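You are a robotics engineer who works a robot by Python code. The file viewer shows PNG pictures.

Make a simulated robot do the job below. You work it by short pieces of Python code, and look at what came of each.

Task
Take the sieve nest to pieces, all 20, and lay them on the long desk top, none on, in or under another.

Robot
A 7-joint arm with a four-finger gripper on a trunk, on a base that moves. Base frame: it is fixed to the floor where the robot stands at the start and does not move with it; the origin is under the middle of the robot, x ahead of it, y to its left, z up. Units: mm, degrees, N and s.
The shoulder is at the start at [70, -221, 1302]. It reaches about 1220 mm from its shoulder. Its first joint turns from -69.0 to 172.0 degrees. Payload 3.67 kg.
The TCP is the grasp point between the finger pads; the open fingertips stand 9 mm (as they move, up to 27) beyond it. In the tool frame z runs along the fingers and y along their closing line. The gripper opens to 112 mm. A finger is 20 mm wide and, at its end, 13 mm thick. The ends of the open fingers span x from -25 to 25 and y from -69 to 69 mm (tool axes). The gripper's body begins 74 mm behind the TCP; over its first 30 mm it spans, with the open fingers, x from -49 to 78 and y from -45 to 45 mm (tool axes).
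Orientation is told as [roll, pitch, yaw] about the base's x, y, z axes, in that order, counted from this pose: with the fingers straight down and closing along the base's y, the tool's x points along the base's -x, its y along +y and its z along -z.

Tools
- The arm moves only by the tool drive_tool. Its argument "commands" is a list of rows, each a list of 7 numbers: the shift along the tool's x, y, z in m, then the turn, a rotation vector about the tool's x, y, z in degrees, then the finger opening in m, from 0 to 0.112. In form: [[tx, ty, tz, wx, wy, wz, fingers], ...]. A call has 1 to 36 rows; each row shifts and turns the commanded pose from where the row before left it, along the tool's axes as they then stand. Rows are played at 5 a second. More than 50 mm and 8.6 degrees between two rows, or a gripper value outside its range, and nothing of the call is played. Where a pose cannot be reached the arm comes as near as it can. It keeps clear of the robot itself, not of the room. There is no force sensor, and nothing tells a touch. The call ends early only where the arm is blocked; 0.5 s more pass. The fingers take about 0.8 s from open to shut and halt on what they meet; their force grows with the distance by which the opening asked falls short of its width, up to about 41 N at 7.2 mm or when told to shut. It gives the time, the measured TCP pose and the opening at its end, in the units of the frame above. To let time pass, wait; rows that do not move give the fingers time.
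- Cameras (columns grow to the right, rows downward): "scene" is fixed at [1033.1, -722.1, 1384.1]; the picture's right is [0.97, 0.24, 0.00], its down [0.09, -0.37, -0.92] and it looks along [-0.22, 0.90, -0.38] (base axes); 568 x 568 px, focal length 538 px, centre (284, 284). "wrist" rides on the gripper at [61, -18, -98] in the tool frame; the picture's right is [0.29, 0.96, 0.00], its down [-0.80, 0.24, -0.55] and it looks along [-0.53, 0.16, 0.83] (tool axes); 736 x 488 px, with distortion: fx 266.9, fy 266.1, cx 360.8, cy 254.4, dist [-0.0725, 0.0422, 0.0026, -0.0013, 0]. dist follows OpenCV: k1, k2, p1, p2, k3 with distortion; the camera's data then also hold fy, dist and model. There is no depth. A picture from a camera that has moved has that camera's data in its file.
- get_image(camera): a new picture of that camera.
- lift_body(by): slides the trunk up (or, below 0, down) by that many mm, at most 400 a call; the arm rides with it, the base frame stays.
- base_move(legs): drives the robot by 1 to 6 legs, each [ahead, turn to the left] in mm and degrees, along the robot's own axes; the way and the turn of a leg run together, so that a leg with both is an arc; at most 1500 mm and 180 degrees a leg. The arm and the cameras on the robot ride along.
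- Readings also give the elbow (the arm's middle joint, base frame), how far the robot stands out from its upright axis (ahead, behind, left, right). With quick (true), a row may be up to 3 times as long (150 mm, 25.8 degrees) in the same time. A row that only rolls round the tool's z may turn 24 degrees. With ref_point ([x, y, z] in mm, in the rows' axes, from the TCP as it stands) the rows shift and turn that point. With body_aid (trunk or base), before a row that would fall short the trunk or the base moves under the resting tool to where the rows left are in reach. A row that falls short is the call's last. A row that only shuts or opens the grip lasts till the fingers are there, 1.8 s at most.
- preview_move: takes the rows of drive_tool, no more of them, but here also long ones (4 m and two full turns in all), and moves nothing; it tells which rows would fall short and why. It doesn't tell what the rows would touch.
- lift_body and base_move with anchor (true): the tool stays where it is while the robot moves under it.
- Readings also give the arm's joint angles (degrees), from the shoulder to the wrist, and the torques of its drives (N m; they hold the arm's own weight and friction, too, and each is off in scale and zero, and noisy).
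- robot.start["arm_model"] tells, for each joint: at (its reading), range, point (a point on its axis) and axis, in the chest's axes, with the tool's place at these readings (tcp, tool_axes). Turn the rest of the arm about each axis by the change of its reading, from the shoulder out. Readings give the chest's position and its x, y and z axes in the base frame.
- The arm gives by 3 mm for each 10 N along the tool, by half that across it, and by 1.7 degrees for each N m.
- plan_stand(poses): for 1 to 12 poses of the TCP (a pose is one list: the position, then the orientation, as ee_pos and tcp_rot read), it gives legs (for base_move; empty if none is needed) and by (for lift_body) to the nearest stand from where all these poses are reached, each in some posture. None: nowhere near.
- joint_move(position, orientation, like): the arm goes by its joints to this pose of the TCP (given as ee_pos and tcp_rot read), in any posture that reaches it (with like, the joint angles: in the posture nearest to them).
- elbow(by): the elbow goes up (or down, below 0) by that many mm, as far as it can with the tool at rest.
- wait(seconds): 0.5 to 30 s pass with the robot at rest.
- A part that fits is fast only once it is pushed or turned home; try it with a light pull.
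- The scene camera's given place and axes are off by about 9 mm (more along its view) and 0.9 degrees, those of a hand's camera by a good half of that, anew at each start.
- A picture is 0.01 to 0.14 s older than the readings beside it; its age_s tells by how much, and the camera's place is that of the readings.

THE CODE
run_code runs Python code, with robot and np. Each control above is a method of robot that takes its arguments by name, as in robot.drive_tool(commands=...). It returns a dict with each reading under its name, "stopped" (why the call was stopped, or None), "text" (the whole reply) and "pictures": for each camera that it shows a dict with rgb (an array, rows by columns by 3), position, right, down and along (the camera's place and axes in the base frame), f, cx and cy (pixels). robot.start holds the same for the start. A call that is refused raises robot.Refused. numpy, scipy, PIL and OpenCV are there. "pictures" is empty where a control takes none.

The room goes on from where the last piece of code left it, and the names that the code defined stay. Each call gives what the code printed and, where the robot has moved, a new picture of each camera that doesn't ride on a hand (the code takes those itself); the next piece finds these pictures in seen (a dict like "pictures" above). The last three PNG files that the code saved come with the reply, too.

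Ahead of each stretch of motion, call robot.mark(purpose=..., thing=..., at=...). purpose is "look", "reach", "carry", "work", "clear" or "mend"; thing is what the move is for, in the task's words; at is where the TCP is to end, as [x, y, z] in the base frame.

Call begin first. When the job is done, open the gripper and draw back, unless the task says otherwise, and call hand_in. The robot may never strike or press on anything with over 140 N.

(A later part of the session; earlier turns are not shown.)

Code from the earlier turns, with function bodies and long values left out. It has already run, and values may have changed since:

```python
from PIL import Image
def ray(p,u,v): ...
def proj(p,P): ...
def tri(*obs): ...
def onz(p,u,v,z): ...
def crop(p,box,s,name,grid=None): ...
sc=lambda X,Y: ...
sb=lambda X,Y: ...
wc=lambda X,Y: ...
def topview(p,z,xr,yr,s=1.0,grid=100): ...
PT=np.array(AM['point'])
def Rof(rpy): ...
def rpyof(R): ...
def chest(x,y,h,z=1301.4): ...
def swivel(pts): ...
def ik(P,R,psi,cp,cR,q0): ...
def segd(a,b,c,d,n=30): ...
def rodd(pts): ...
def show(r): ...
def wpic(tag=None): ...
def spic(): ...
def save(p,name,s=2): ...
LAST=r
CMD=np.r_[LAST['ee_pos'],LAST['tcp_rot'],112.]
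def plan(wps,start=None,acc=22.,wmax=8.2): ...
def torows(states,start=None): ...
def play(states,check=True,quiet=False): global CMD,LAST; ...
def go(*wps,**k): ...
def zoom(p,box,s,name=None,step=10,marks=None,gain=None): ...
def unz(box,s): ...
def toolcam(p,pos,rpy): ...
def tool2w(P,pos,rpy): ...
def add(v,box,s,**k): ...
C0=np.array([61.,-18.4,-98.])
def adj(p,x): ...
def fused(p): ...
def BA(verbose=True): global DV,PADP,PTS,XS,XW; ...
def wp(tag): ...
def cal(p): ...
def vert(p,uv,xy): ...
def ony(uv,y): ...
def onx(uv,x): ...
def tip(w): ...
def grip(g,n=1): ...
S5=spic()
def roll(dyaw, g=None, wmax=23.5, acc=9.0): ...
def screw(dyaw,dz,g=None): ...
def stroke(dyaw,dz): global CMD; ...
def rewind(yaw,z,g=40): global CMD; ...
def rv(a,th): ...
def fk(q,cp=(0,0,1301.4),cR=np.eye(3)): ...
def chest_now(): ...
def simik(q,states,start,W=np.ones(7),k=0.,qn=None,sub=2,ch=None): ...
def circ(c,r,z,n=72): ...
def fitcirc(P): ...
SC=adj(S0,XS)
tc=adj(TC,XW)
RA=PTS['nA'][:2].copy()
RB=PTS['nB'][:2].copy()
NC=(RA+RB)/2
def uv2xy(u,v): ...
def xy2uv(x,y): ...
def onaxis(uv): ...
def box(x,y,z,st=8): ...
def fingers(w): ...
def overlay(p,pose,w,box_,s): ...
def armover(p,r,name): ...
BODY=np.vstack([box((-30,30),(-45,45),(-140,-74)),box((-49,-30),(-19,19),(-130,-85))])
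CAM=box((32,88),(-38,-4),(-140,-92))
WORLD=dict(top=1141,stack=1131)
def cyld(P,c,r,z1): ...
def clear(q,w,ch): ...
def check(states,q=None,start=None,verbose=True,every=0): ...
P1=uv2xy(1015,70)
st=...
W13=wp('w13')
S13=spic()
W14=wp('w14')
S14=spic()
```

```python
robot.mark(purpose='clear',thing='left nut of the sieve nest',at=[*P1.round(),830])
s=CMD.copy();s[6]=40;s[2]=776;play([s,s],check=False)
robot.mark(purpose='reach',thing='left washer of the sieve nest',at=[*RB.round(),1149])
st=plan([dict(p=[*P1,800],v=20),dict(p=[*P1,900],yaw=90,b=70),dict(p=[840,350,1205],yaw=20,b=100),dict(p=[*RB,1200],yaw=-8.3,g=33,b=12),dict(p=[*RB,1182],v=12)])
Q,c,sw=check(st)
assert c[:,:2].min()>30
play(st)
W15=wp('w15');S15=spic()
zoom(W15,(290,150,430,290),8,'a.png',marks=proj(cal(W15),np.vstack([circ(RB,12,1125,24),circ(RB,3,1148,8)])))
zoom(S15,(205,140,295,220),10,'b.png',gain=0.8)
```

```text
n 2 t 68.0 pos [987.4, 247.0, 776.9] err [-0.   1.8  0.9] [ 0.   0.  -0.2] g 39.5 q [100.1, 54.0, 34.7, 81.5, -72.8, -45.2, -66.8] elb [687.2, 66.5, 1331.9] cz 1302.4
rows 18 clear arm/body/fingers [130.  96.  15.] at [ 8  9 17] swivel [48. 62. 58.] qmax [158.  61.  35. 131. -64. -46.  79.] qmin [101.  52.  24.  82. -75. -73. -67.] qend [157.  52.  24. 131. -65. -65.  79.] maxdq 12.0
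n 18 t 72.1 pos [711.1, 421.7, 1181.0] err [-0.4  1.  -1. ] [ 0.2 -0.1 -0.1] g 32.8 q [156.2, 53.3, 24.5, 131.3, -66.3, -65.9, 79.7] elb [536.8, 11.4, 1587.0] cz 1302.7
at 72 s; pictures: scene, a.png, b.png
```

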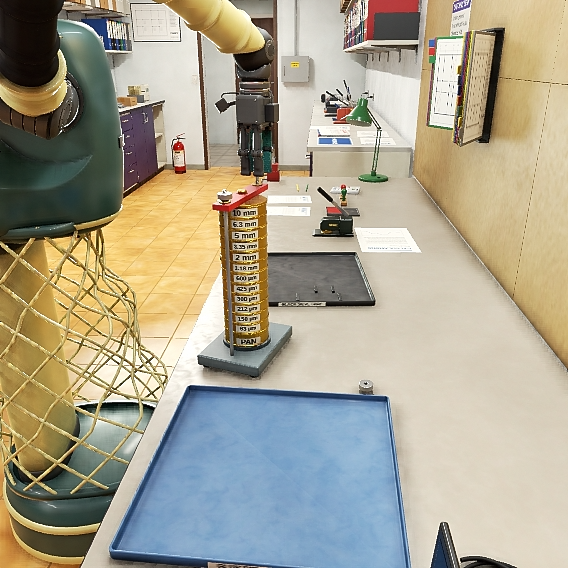

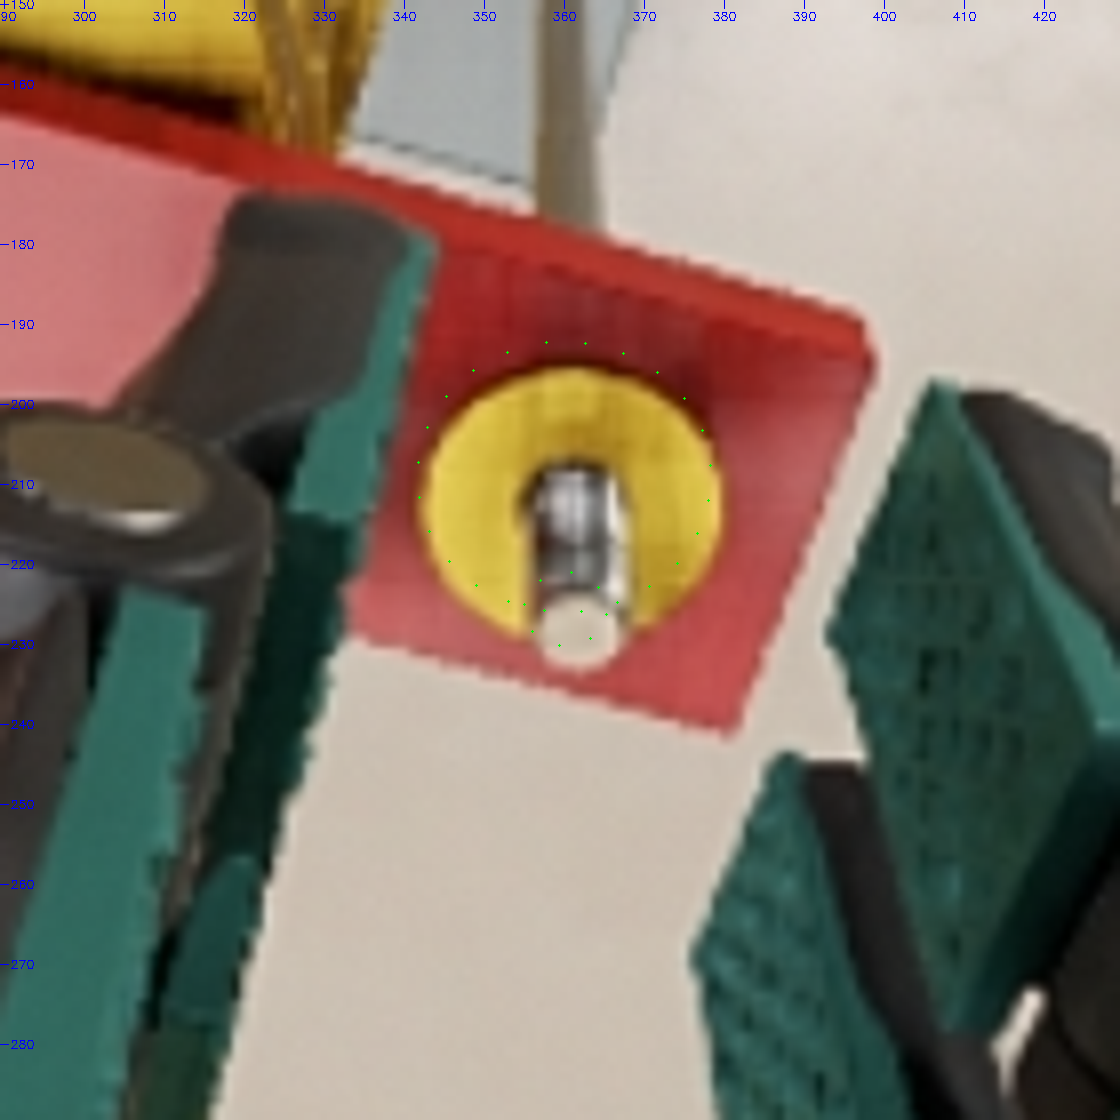

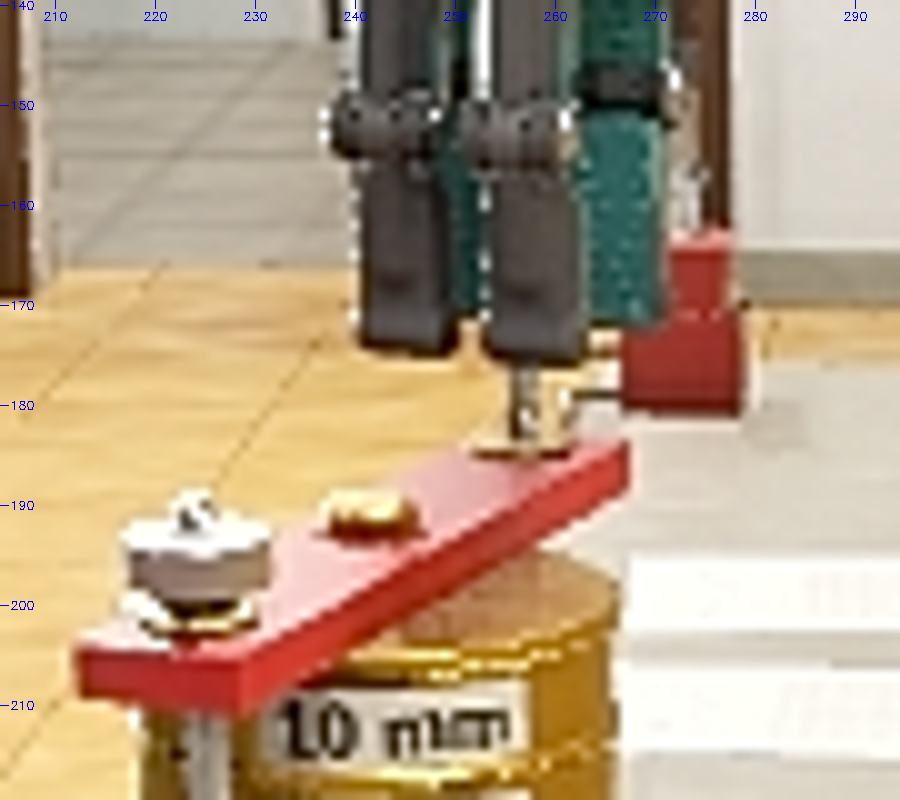

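```python
def intool(uv,z):
    o,d=ray(tc,*uv);return (o+d*(z-o[2])/d[2])
f=unz((290,150),8)
w=intool(f(571,507),1181-1125);r_=intool(f(577,632),1181-1148);print(w,r_, Rof(CMD[3:6])@w, W15['position'],cal(W15)['position'],tool2w(C0,*W15['tool']))
go(dict(p=[RB[0]+0.8,RB[1]-0.5,1156],v=14),dict(z=1148.2,v=3));print(LAST['joint torques'])
W16=wp('w16');S16=spic()
zoom(W16,(300,165,430,295),8,'a.png',marks=proj(cal(W16),np.vstack([circ(RB,12,1125,24),circ(RB,3,1148,8)])))
zoom(S16,(225,160,285,205),15,'b.png',gain=0.8)
```

```text
[-3.16914647  0.82456333 56.        ] [-2.67878495  0.99405393 33.        ] [  3.25498299   0.35844074 -56.        ] [ 646.4  411.6 1279.3] [ 641.33931367  410.01978246 1286.62720656] [[ 647.84750024  412.09510689 1278.82856077]]
n 5 t 73.2 pos [711.2, 421.8, 1153.4] err [-1.1  1.6  5.2] [ 0.1 -0.1 -0.1] g 32.8 q [153.8, 53.0, 23.5, 131.6, -68.8, -63.4, 80.6] elb [545.4, 17.9, 1577.9] cz 1302.1
[16.12, -20.12, 10.38, -3.06, 0.17, 0.28, 0.2]
at 73 s; pictures: scene, a.png, b.png
```

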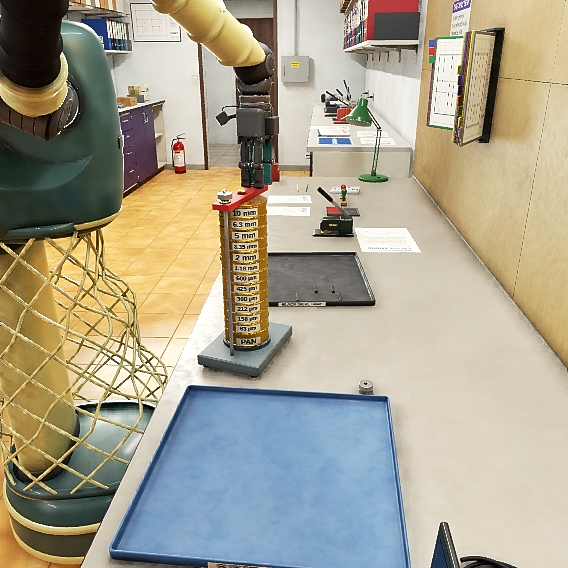

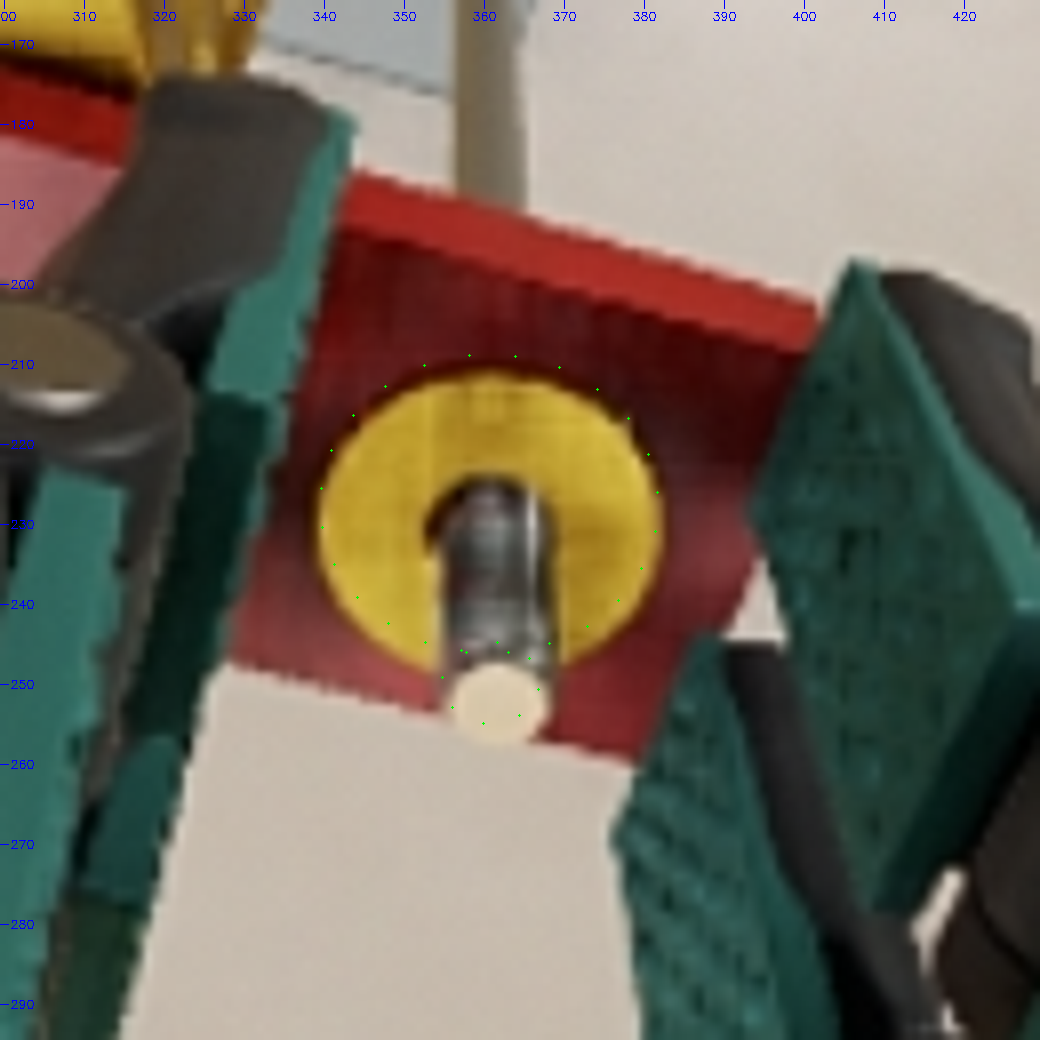

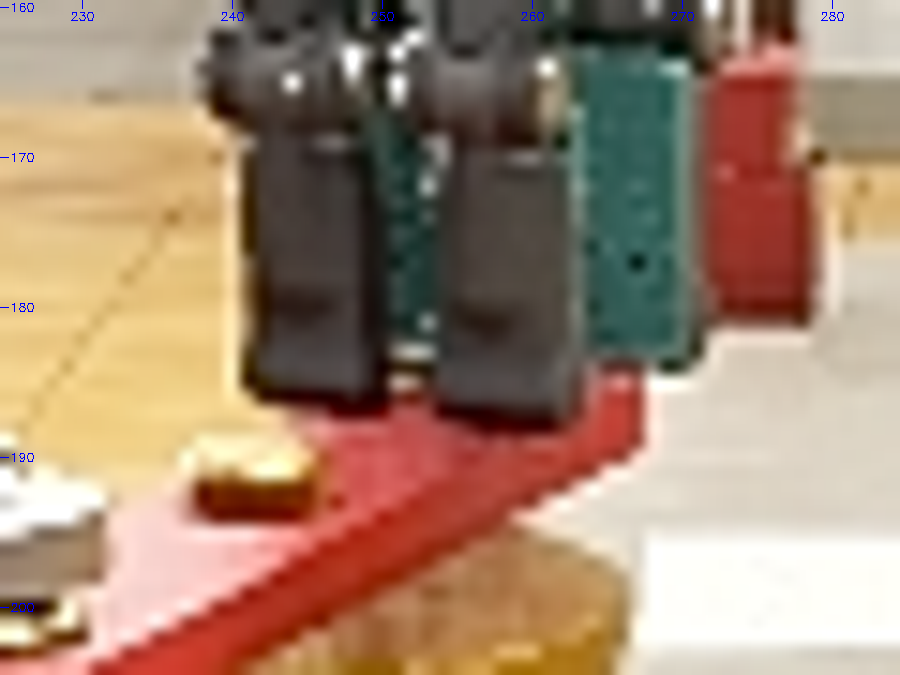

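```python
s=CMD.copy();s[2]=1152.3;s2=s.copy();s2[6]=12
play([s,s2],check=False);print(LAST['joint torques'])
W17=wp('w17');S17=spic()
zoom(W17,(300,165,430,295),8,'a.png')
Image.fromarray(np.vstack([zoom(x,(205,170,285,215),12,gain=0.8) for x in(S5,S15,S17)])).save('b.png')
```

```text
n 2 t 74.3 pos [711.6, 422.1, 1153.4] err [-0.7  1.9  1.1] [ 0.3 -0.   0. ] g 19.8 q [154.0, 53.1, 23.4, 131.7, -68.7, -63.3, 80.5] elb [542.6, 16.6, 1575.9] cz 1301.7
[20.25, -21.85, 12.78, -2.98, 0.55, -0.3, 0.23]
at 74 s; pictures: scene, a.png, b.png
```

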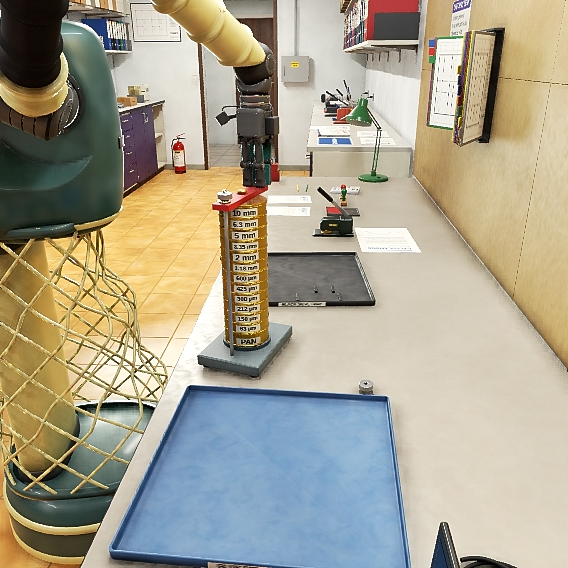

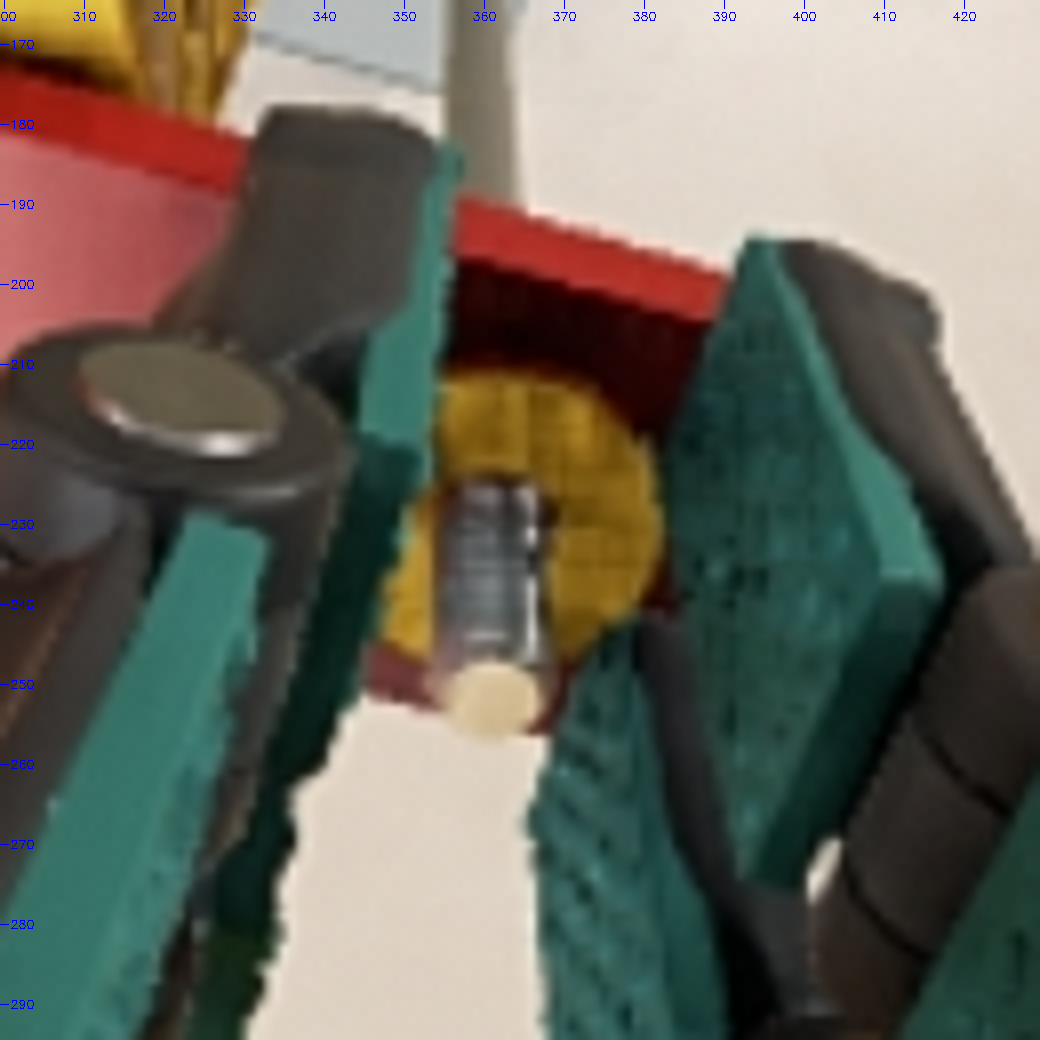

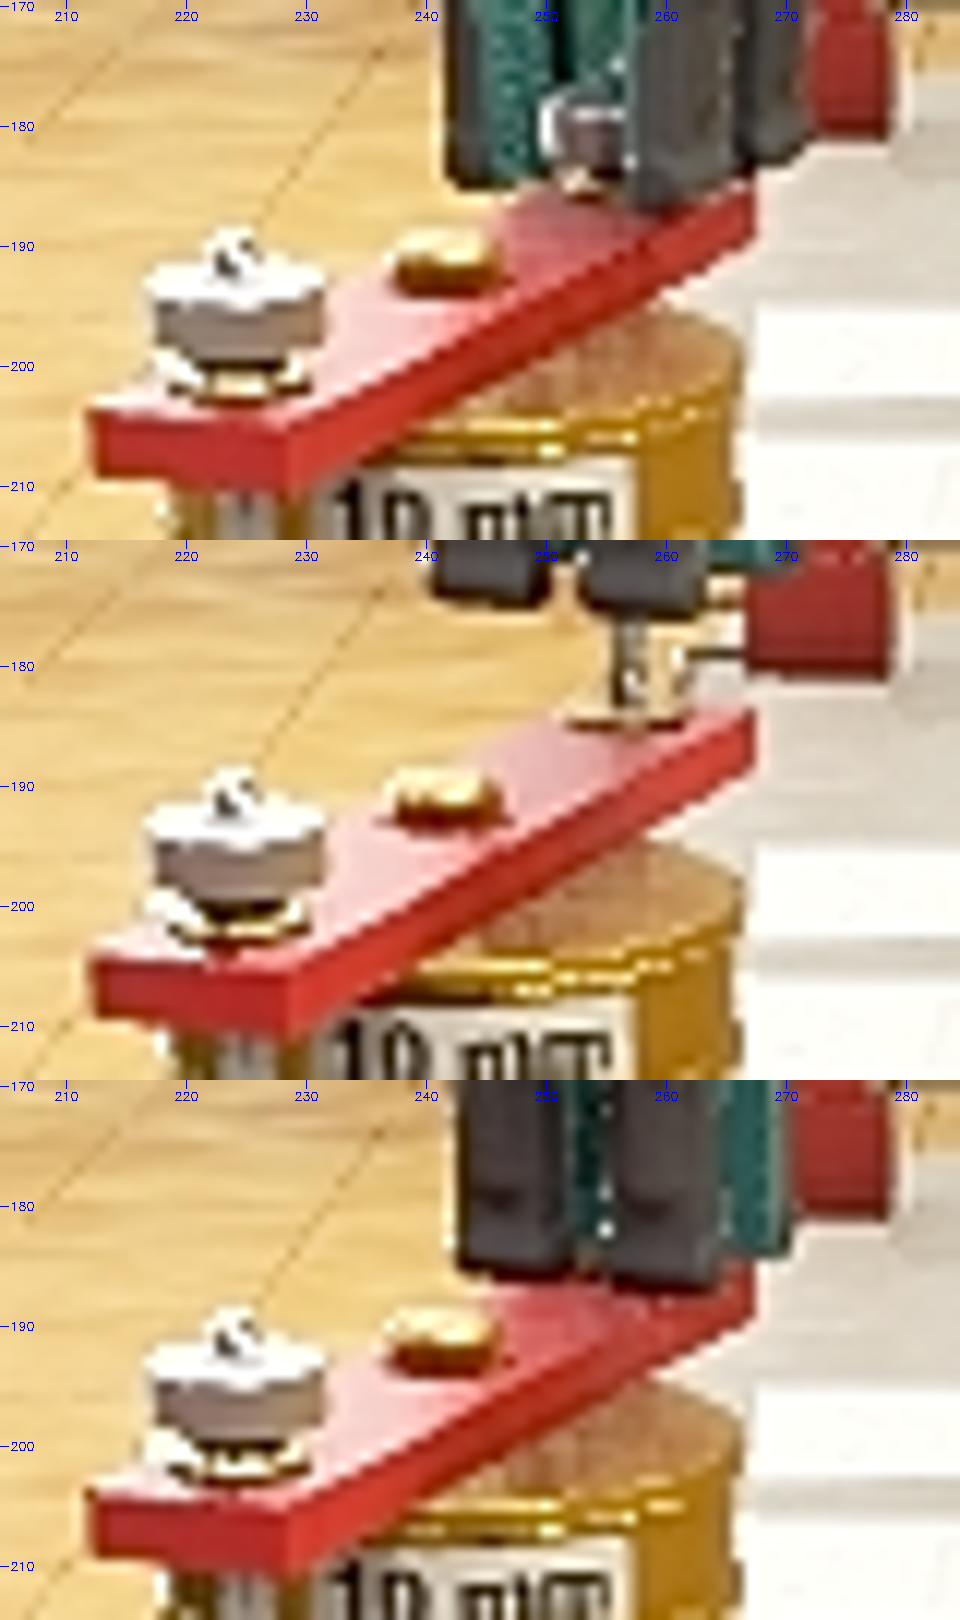

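```python
P2=uv2xy(957,72)
robot.mark(purpose='carry',thing='left washer of the sieve nest',at=[*P2.round(),775])
go(dict(p=[RB[0]+0.5,RB[1],1186],v=6))
W18=wp('w18');zoom(W18,(300,165,430,295),8,'a.png')
print(LAST['grip_width'])
st=plan([dict(p=[*RB,1200],b=12),dict(p=[840,340,1195],yaw=-30,b=90),dict(p=[*P2,960],yaw=-68,b=80),dict(p=[*P2,784],yaw=-80),dict(z=774.5,v=4)])
Q,c,sw=check(st)
```

```text
n 6 t 76.4 pos [710.4, 422.3, 1184.0] err [-1.6  1.6 -2. ] [ 0.2  0.1 -0.1] g 19.8 q [156.5, 53.5, 24.7, 131.0, -65.8, -66.3, 79.3] elb [533.4, 9.8, 1584.3] cz 1302.1
19.8
rows 17 clear arm/body/fingers [116.  60.  23.] at [16  6  0] swivel [59. 49. 35.] qmax [158.  57.  25. 130. -65. -35. 120.] qmin [110.  51.  13.  91. -70. -69.  79.] qend [110.  51.  17.  91. -69. -35. 120.] maxdq 6.0
at 76 s; pictures: scene, a.png
```

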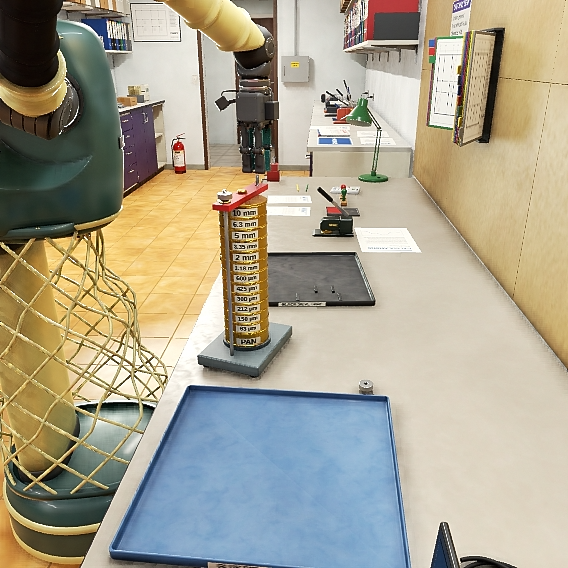

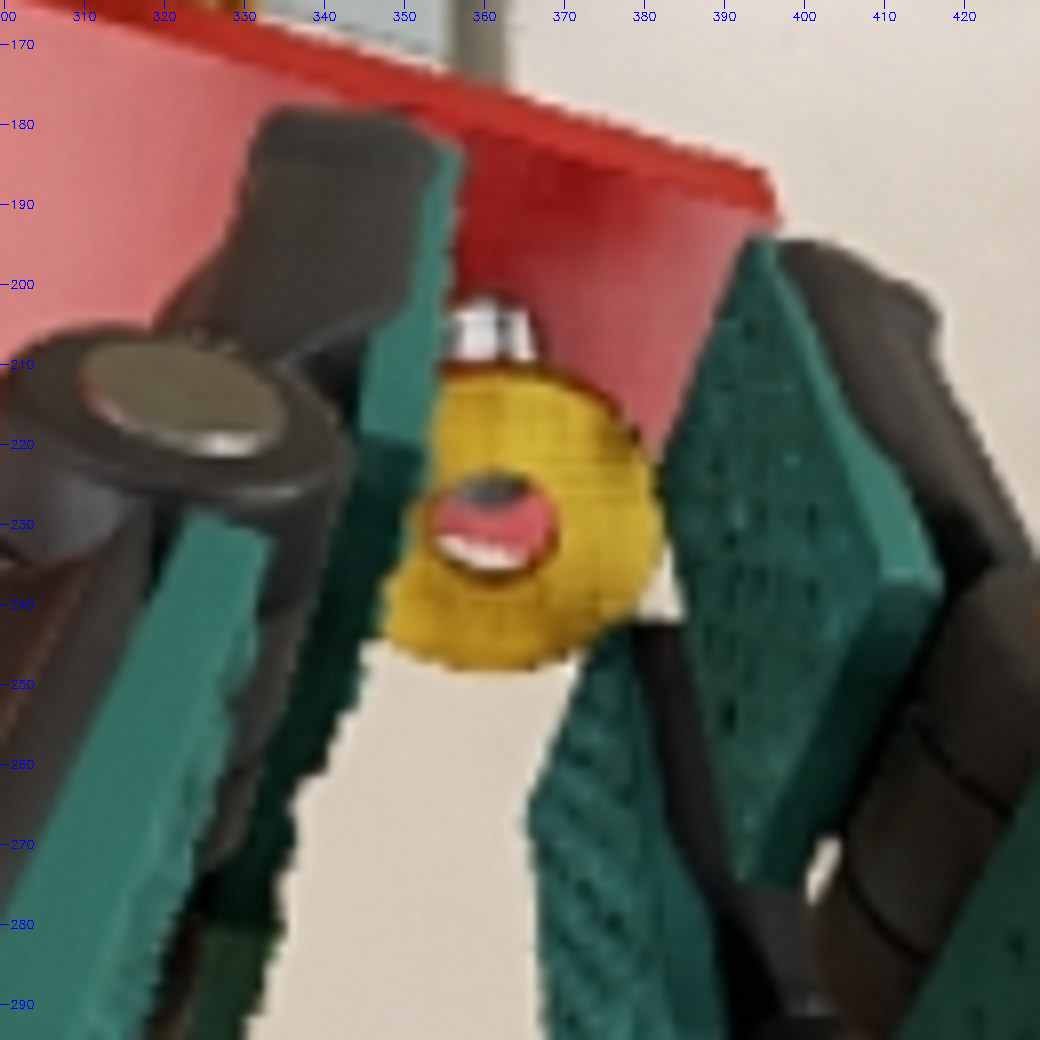

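```python
play(st);print(LAST['joint torques'])
W19=wp('w19');zoom(W19,(300,165,430,295),6,'a.png')
```

```text
n 17 t 80.1 pos [929.2, 237.7, 775.6] err [-0.8  0.6  1.1] [-0.   0.1 -0.1] g 19.8 q [110.1, 50.5, 17.0, 90.8, -68.7, -34.6, 120.1] elb [688.6, 81.3, 1382.9] cz 1302.9
[36.01, -11.96, 12.69, -3.74, 0.13, 0.92, 0.23]
at 80 s; pictures: scene, a.png
```

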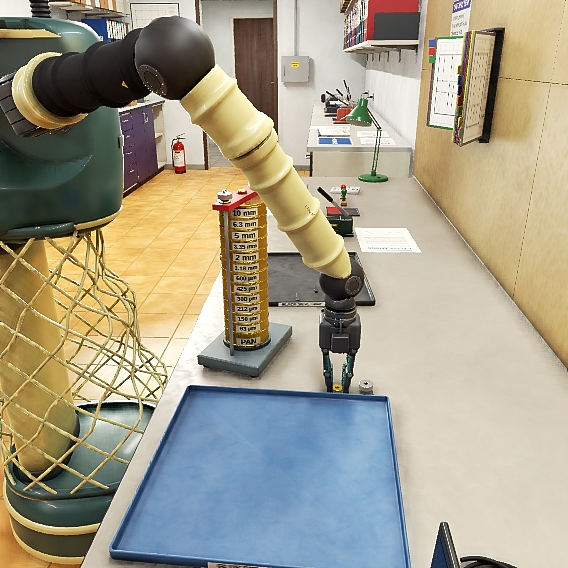

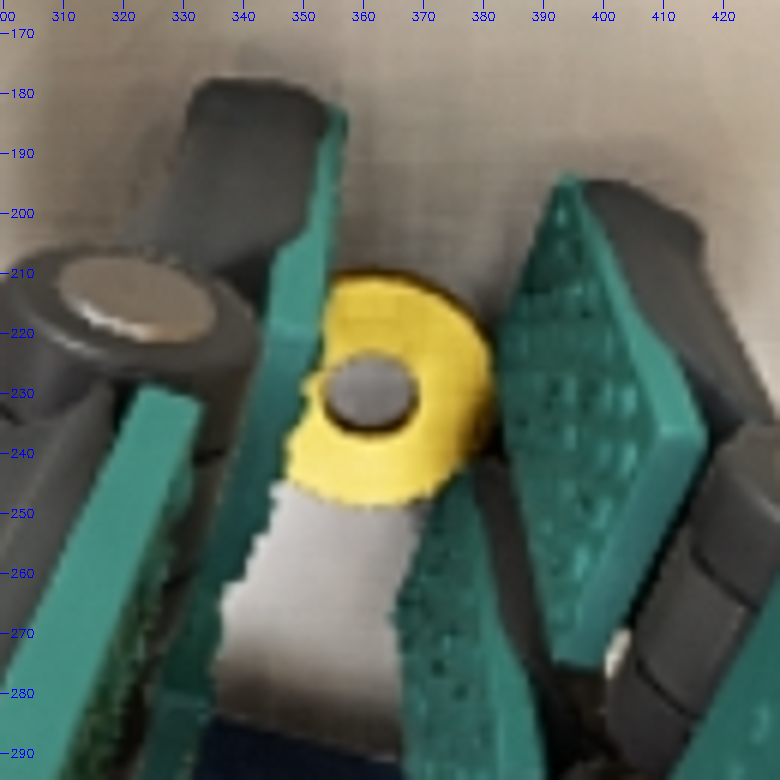

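```python
robot.mark(purpose='clear',thing='left washer of the sieve nest',at=[*P2.round(),830])
s=CMD.copy();s[6]=33;s[2]=775.5;play([s,s],check=False)
robot.mark(purpose='reach',thing='right nut of the sieve nest',at=[*RA.round(),1156])
st=plan([dict(p=[*P2,800],v=20),dict(p=[*P2,900],b=70),dict(p=[830,255,1205],yaw=-88,g=42,b=90),dict(p=[*RA,1200],yaw=-92,b=12),dict(p=[*RA,1183],v=12)])
Q,c,sw=check(st)
assert c[:,:2].min()>30 and Q[:,0].max()<166 and Q[:,6].max()<168
play(st)
W20=wp('w20');S20=spic()
zoom(W20,(290,150,430,290),8,'a.png',marks=proj(cal(W20),np.vstack([circ(RA,15,1141,24),circ(RA,3,1149,8)])))
zoom(S20,(310,360,400,410),10,'b.png')
```

```text
n 2 t 80.6 pos [931.7, 238.5, 776.0] err [1.7 1.4 0.5] [-0.   0.1 -0.1] g 32.7 q [110.1, 50.5, 17.1, 90.6, -68.5, -34.7, 120.0] elb [691.3, 85.7, 1388.0] cz 1302.7
rows 15 clear arm/body/fingers [117.  82.  19.] at [ 0  7 14] swivel [36. 50.  4.] qmax [171.  56.  17. 134.  -8. -32. 130.] qmin [111.  10. -27.  91. -69. -63.  90.] qend [169.  10. -27. 134.  -8. -32.  90.] maxdq 32.0
Traceback (most recent call last):
  File "code33", line 7, in <module>
    assert c[:,:2].min()>30 and Q[:,0].max()<166 and Q[:,6].max()<168
           ^^^^^^^^^^^^^^^^^^^^^^^^^^^^^^^^^^^^^^^^^^^^^^^^^^^^^^^^^^
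AssertionError
at 81 s; pictures: scene
```

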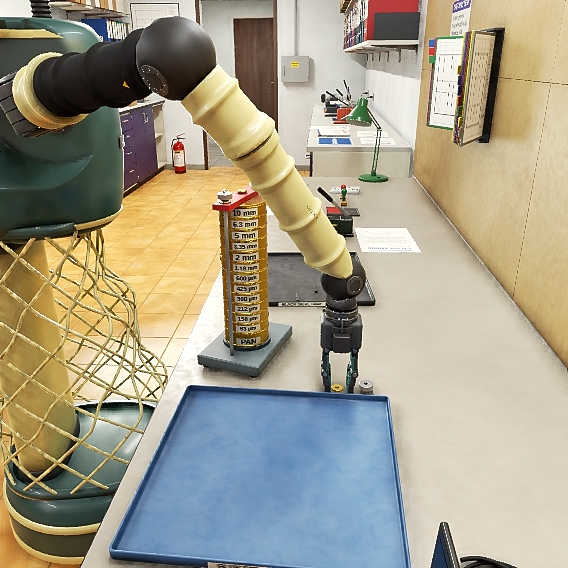

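```python
cp,cR=chest_now()
for dz in(0,50,85):
    for P in([*RA,1160],[*RA,1190],[*NC,1190]):
        out=[];q=np.array([160,20,-20,130,0,-30,0.])
        for psi in(0,15,30,45,60,75,85):
            q,e=ik(np.array(P),Rof([0,0,0]),psi,cp+[0,0,dz],cR,q);out.append((psi,int(q[0]),int(q[1]),round(e)))
        print(dz,np.round(P),out)
```

```text
0 [ 689.  266. 1160.] [(0, 164, 8, 0), (15, 169, 19, 0), (30, 169, 21, 4), (45, 169, 23, 8), (60, 169, 26, 13), (75, 169, 31, 18), (85, 42, 93, 1)]
0 [ 689.  266. 1190.] [(0, 167, 6, 0), (15, 169, 12, 2), (30, 169, 13, 5), (45, 169, 15, 9), (60, 169, 17, 13), (75, 169, 20, 17), (85, 169, 23, 21)]
0 [ 700.  343. 1190.] [(0, 166, 4, 0), (15, 169, 17, 0), (30, 169, 24, 5), (45, 169, 50, 7), (60, 169, 59, 2), (75, 164, 69, 0), (85, 147, 77, 0)]
50 [ 689.  266. 1160.] [(0, 159, 11, 0), (15, 165, 23, 0), (30, 169, 34, 0), (45, 169, 38, 5), (60, 169, 43, 9), (75, 34, 95, 3), (85, 35, 94, 1)]
50 [ 689.  266. 1190.] [(0, 162, 9, 0), (15, 168, 21, 0), (30, 169, 26, 3), (45, 169, 29, 7), (60, 169, 33, 12), (75, 39, 95, 3), (85, 39, 94, 1)]
50 [ 700.  343. 1190.] [(0, 160, 6, 0), (15, 164, 19, 0), (30, 167, 32, 0), (45, 167, 45, 0), (60, 166, 59, 0), (75, 157, 71, 0), (85, 137, 79, 0)]
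85 [ 689.  266. 1160.] [(0, 155, 13, 0), (15, 161, 25, 0), (30, 166, 38, 0), (45, 169, 48, 1), (60, 169, 54, 6), (75, 169, 87, 12), (85, 30, 94, 0)]
85 [ 689.  266. 1190.] [(0, 158, 11, 0), (15, 164, 23, 0), (30, 169, 36, 0), (45, 169, 39, 4), (60, 169, 45, 9), (75, 33, 95, 2), (85, 34, 94, 0)]
85 [ 700.  343. 1190.] [(0, 156, 7, 0), (15, 160, 20, 0), (30, 162, 33, 0), (45, 163, 47, 0), (60, 161, 60, 0), (75, 152, 73, 0), (85, 127, 80, 0)]
at 81 s; pictures: none, as the robot has not moved
```

```python
def simstroke(q,P,y0,dy,ch):
    s0=np.r_[P,0,0,y0,30];st=[s0+np.r_[0,0,0,0,0,dy*(i+1)/32,0] for i in range(32)]
    Q=simik(q,st,s0,ch=ch);return Q
for dz in(50,85):
  ch=(cp+[0,0,dz],cR)
  for psi0 in(-25,-15,0):
    q,e=ik(np.r_[RA,1157],Rof([0,0,-100]),psi0,*ch,np.array([160,20,-20,130,0,-30,90.]))
    y0=-100-(162-q[6]);q,e=ik(np.r_[RA,1157],Rof([0,0,y0]),psi0,*ch,q+[0,0,0,0,0,0,162-q[6]])
    print(dz,psi0,round(y0),q.round(0),round(e,1))
    Q=simstroke(q,np.r_[RA,1157],y0,330,ch)
    for q_ in Q[3::4]: print('    ',q_.round(0),round(swivel(fk(q_,*ch)[2])))
```

```text
50 -25 -221 [147.  -7. -38. 135.  52. -32. 162.] 0.0
     [152.  -0. -34. 135.  37. -26. 134.] -15
     [156.   6. -30. 135.  19. -22. 110.] -7
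     [159.  12. -27. 135.  -0. -21.  87.] 0
     [162.  17. -25. 135. -20. -22.  64.] 7
     [165.  24. -22. 135. -38. -26.  40.] 16
     [169.  33. -19. 135. -53. -33.  13.] 26
     [170.  35. -18. 135. -56. -35. -25.] 29
     [170.  35. -18. 135. -56. -35. -67.] 29
50 -15 -207 [152.  -0. -34. 135.  37. -26. 162.] 0.0
     [156.   6. -30. 135.  18. -22. 138.] -7
     [159.  12. -27. 135.  -1. -21. 115.] 0
     [162.  17. -25. 135. -20. -22.  92.] 7
     [165.  24. -22. 135. -38. -26.  68.] 16
     [169.  33. -19. 135. -54. -33.  41.] 26
     [170.  35. -18. 135. -57. -35.   2.] 29
     [170.  35. -18. 135. -57. -35. -39.] 29
     [170.  35. -18. 135. -57. -35. -80.] 29
50 0 -172 [159.  11. -27. 135.   0. -21. 162.] 0.0
     [162.  17. -25. 135. -19. -22. 139.] 7
     [165.  24. -22. 135. -38. -26. 115.] 16
     [169.  33. -19. 135. -53. -33.  88.] 26
     [170.  35. -18. 135. -56. -35.  49.] 29
     [170.  35. -18. 135. -56. -35.   8.] 29
     [170.  35. -18. 135. -56. -35. -33.] 29
     [170.  35. -18. 135. -56. -35. -74.] 29
     [ 170.   35.  -18.  135.  -56.  -35. -116.] 29
85 -25 -227 [143.  -6. -37. 135.  59. -30. 162.] 0.0
     [148.   1. -33. 135.  45. -22. 134.] -16
     [152.   7. -30. 135.  26. -18. 109.] -8
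     [154.  12. -27. 135.   7. -17.  87.] -2
     [156.  16. -25. 135. -13. -17.  64.] 4
     [159.  22. -23. 135. -33. -19.  41.] 10
     [162.  29. -21. 135. -50. -25.  16.] 19
     [166.  38. -18. 135. -63. -33. -14.] 29
     [169.  46. -16. 135. -71. -41. -49.] 39
85 -15 -213 [148.   2. -32. 135.  44. -22. 162.] 0.0
     [152.   7. -29. 135.  25. -18. 138.] -8
     [154.  12. -27. 135.   6. -17. 115.] -2
     [157.  17. -25. 135. -14. -17.  93.] 4
     [159.  22. -23. 135. -34. -19.  70.] 11
     [162.  29. -20. 135. -51. -25.  45.] 19
     [166.  38. -18. 135. -64. -34.  14.] 30
     [169.  46. -15. 135. -71. -42. -21.] 39
     [170.  48. -15. 135. -72. -44. -62.] 41
85 0 -172 [155.  13. -27. 135.   0. -16. 162.] 0.0
     [157.  18. -24. 135. -20. -17. 140.] 6
     [160.  24. -22. 135. -39. -21. 116.] 13
     [163.  32. -20. 135. -55. -27.  90.] 22
     [167.  40. -17. 135. -66. -36.  58.] 33
     [170.  48. -15. 135. -73. -44.  21.] 41
     [170.  48. -15. 135. -73. -44. -20.] 41
     [170.  48. -15. 135. -73. -44. -61.] 41
     [ 170.   48.  -15.  135.  -73.  -44. -103.] 41
at 81 s; pictures: none, as the robot has not moved
```

```python
def after(ahead,turn):
    h=19.7;m=np.radians(h+turn/2);return chest(106.5+ahead*np.cos(m),527+ahead*np.sin(m),h+turn,1302.5)
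for a_,t_ in[(45,-12),(55,-15),(62,-18),(50,-18)]:
    ch=after(a_,t_);S_=ch[0]+ch[1]@PT[1];print(a_,t_,'shoulder',S_.round(0),xy2uv(*S_[:2]).round(0),'base u',xy2uv(*ch[0][:2])[0].round())
    for P in([*RA,1162],[*RA,1190]):
        out=[];q=np.array([160,20,-20,130,0,-30,0.])
        for psi in(0,15,30,45,60,75):
            q,e=ik(np.array(P),Rof([0,0,0]),psi,*ch,q);out.append((psi,int(q[0]),int(q[1]),round(e)))
        print('  ',P[2],out)
    for nm,uv in[('pocket',(820,392)),('B3',(1030,400)),('C7',(1145,640)),('C1',(1130,-70))]:
        out=[];q=np.array([110,0,0,90,0,-10,0.])
        for psi in(0,15,30):
            q,e=ik(np.r_[uv2xy(*uv),772],Rof([0,0,0]),psi,*ch,q);out.append((psi,int(q[1]),int(q[3]),round(e)))
        print('  ',nm,out)
```

```text
45 -12 shoulder [ 249.  328. 1303.] [302. 279.] base u 241.0
   1162 [(0, 163, 4, 0), (15, 166, 17, 0), (30, 167, 30, 0), (45, 167, 44, 0), (60, 164, 57, 0), (75, 152, 69, 0)]
   1190 [(0, 166, 3, 0), (15, 169, 16, 0), (30, 169, 28, 3), (45, 169, 44, 1), (60, 167, 56, 0), (75, 156, 68, 0)]
   pocket [(0, -13, 113, 0), (15, -1, 113, 0), (30, 9, 113, 0)]
   B3 [(0, -11, 82, 0), (15, -1, 82, 0), (30, 7, 82, 0)]
   C7 [(0, -22, 39, 1), (15, -20, 38, 0), (30, -16, 38, 0)]
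   C1 [(0, 20, 45, 0), (15, 26, 45, 0), (30, 31, 45, 0)]
55 -15 shoulder [ 248.  324. 1303.] [300. 276.] base u 251.0
   1162 [(0, 163, 3, 0), (15, 165, 16, 0), (30, 165, 30, 0), (45, 164, 43, 0), (60, 158, 56, 0), (75, 144, 67, 0)]
   1190 [(0, 166, 2, 0), (15, 168, 16, 0), (30, 168, 29, 0), (45, 167, 42, 0), (60, 162, 55, 0), (75, 148, 66, 0)]
   pocket [(0, -16, 112, 0), (15, -4, 112, 0), (30, 6, 112, 0)]
   B3 [(0, -14, 82, 0), (15, -5, 82, 0), (30, 3, 82, 0)]
   C7 [(0, -22, 39, 4), (15, -22, 38, 1), (30, -19, 37, 0)]
   C1 [(0, 17, 45, 0), (15, 22, 45, 0), (30, 28, 45, 0)]
62 -18 shoulder [ 244.  319. 1303.] [295. 272.] base u 258.0
   1162 [(0, 162, 2, 0), (15, 164, 15, 0), (30, 163, 29, 0), (45, 160, 42, 0), (60, 153, 54, 0), (75, 137, 65, 0)]
   1190 [(0, 166, 2, 0), (15, 167, 15, 0), (30, 166, 28, 0), (45, 163, 41, 0), (60, 156, 54, 0), (75, 141, 64, 0)]
   pocket [(0, -19, 112, 0), (15, -7, 112, 0), (30, 3, 112, 0)]
   B3 [(0, -17, 81, 0), (15, -8, 81, 0), (30, 0, 81, 0)]
   C7 [(0, -22, 39, 8), (15, -22, 37, 5), (30, -22, 35, 0)]
   C1 [(0, 13, 44, 0), (15, 19, 44, 0), (30, 24, 44, 0)]
50 -18 shoulder [ 232.  317. 1303.] [283. 272.] base u 246.0
   1162 [(0, 162, 2, 0), (15, 163, 15, 0), (30, 162, 28, 0), (45, 159, 41, 0), (60, 152, 54, 0), (75, 135, 64, 0)]
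   1190 [(0, 165, 2, 0), (15, 166, 15, 0), (30, 165, 28, 0), (45, 162, 41, 0), (60, 155, 53, 0), (75, 139, 64, 0)]
   pocket [(0, -19, 110, 0), (15, -7, 110, 0), (30, 3, 110, 0)]
   B3 [(0, -17, 79, 0), (15, -8, 79, 0), (30, 0, 79, 0)]
   C7 [(0, -22, 36, 10), (15, -22, 34, 6), (30, -22, 31, 2)]
   C1 [(0, 13, 40, 0), (15, 18, 40, 0), (30, 23, 40, 0)]
at 81 s; pictures: none, as the robot has not moved
```

```python
st=plan([dict(p=[*P2,800],v=20),dict(p=[*P2,900],b=70),dict(p=[850,330,1150],yaw=-88,g=42,b=90),dict(p=[760,400,1200],yaw=-95)])
Q,c,sw=check(st)
assert c[:,:2].min()>30 and Q[:,0].max()<166 and Q[:,6].max()<166
play(st)
r=robot.base_move(legs=[[55,-15]]);LAST=r;show(r)
CMD=np.r_[r['ee_pos'],r['tcp_rot'],42.]
W20=wp('w20');save(W20,'a.png')
```

```text
rows 14 clear arm/body/fingers [104.  76.  29.] at [ 7  8 13] swivel [36. 47. 46.] qmax [162.  53.  17. 125. -56. -35. 152.] qmin [111.  43.   9.  91. -69. -59. 120.] qend [162.  43.  13. 125. -56. -58. 152.] maxdq 6.0
n 14 t 83.8 pos [757.7, 401.2, 1199.1] err [-2.3  1.2 -0.9] [-0.2 -0.4 -0.1] g 42.2 q [161.9, 43.3, 12.8, 125.1, -56.6, -58.2, 153.4] elb [507.8, 65.7, 1654.5] cz 1302.5
{'stopped': None, 'clock': 85.4, 'ee_pos': [759.4, 247.3, 1198.7], 'tcp_rot': [0.0, 0.0, -110.0], 'grip_width': 42.2, 'joint angles': [161.8, 43.4, 12.9, 124.9, -56.3, -58.2, 153.1], 'elbow': [428.6, -13.4, 1657.7], 'chest position': [160.5, 537.5, 1301.0], 'robot x, y, heading': [162.0, 539.2, 4.8], 'stands out': [640.0, 280.0, 300.0, 671.0]}
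at 85 s; pictures: scene, a.png
```

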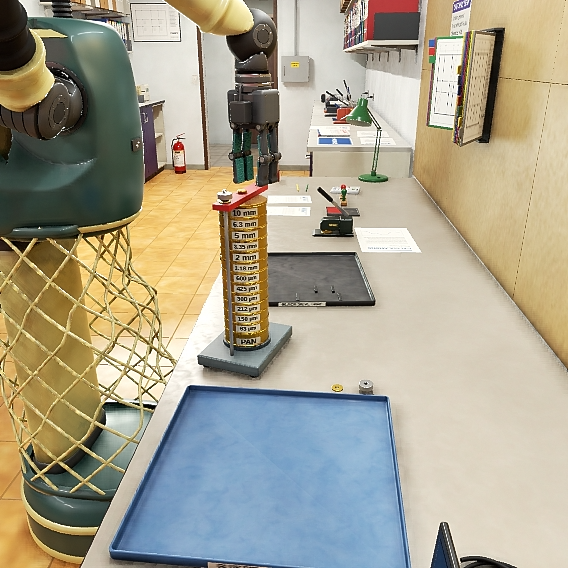

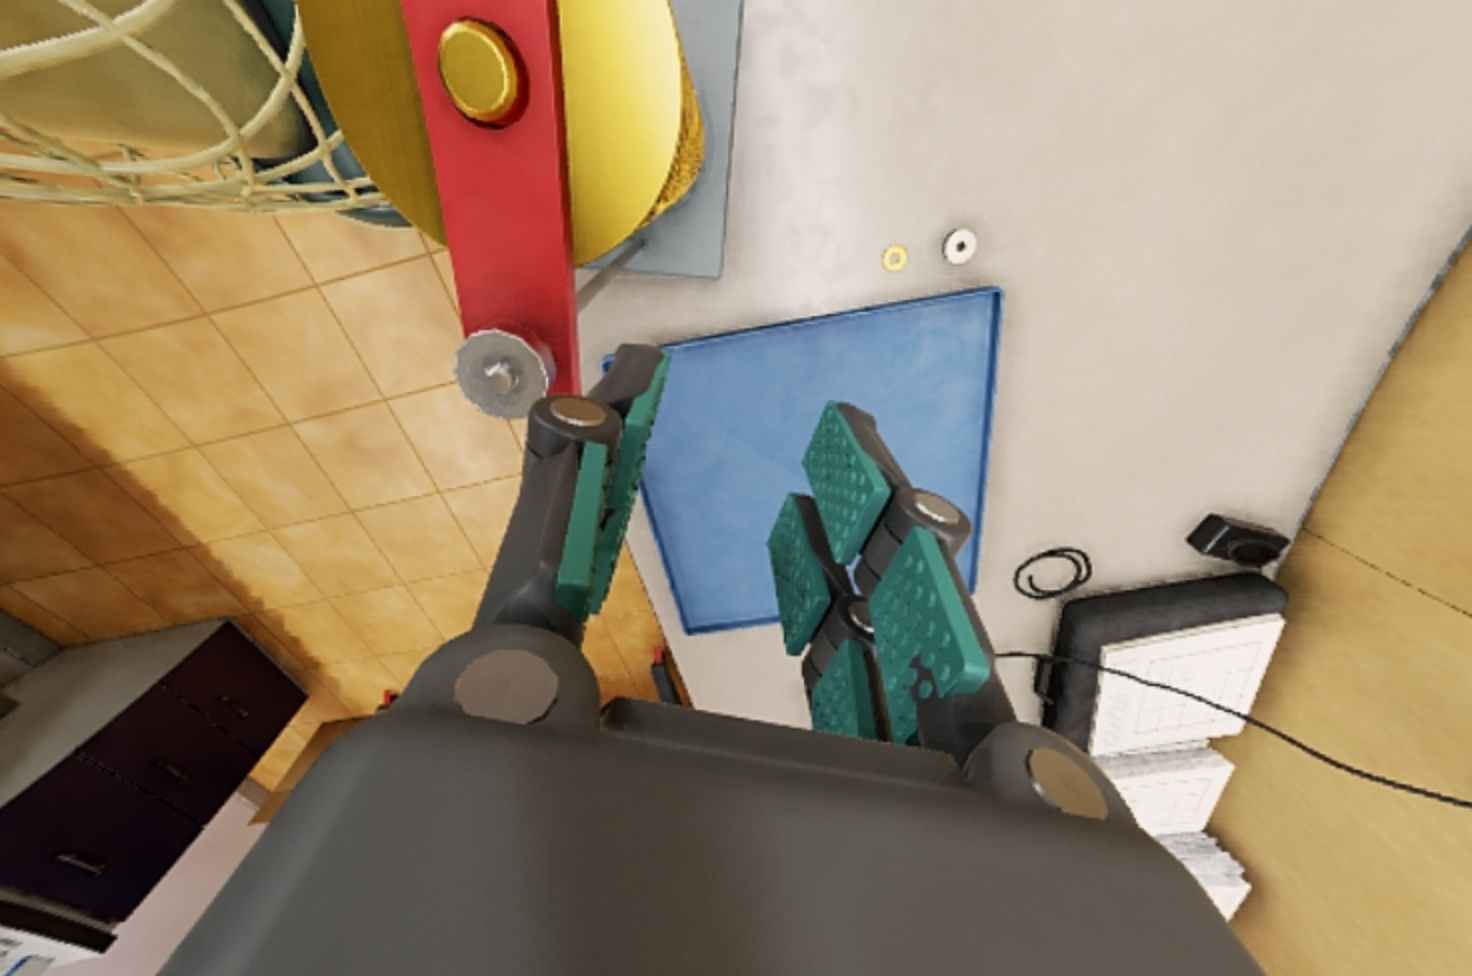

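```python
CMD[:6]=[759,246.5,1199.5,0,0,-110]
st=plan([dict(p=[*RA,1192],yaw=-112,b=10),dict(p=[*RA,1180],v=10)])
Q,c,sw=check(st);play(st)
W21=wp('w21')
zoom(W21,(290,150,430,290),7,'a.png',marks=proj(cal(W21),np.vstack([circ(RA,15,1141,24),circ(RA,3,1149,8)])))
zoom(W20,(190,0,310,220),6,'b.png',marks=proj(cal(W20),np.vstack([circ(RA,15,1141,24),circ(RA,3,1149,8),circ(NC,10,1131,16)])))
```

```text
rows 4 clear arm/body/fingers [129. 106.  18.] at [3 3 3] swivel [47. 46. 45.] qmax [167.  44.  13. 134. -56. -54. 161.] qmin [163.  43.  10. 126. -59. -58. 154.] qend [166.  43.  10. 134. -59. -54. 161.] maxdq 4.0
n 4 t 86.7 pos [690.1, 268.9, 1179.9] err [ 1.   3.1 -0.1] [-0.1 -0.1  0.1] g 42.2 q [166.0, 42.7, 10.0, 134.5, -58.8, -54.0, 161.3] elb [406.0, -12.2, 1668.6] cz 1301.3
at 87 s; pictures: scene, a.png, b.png
```

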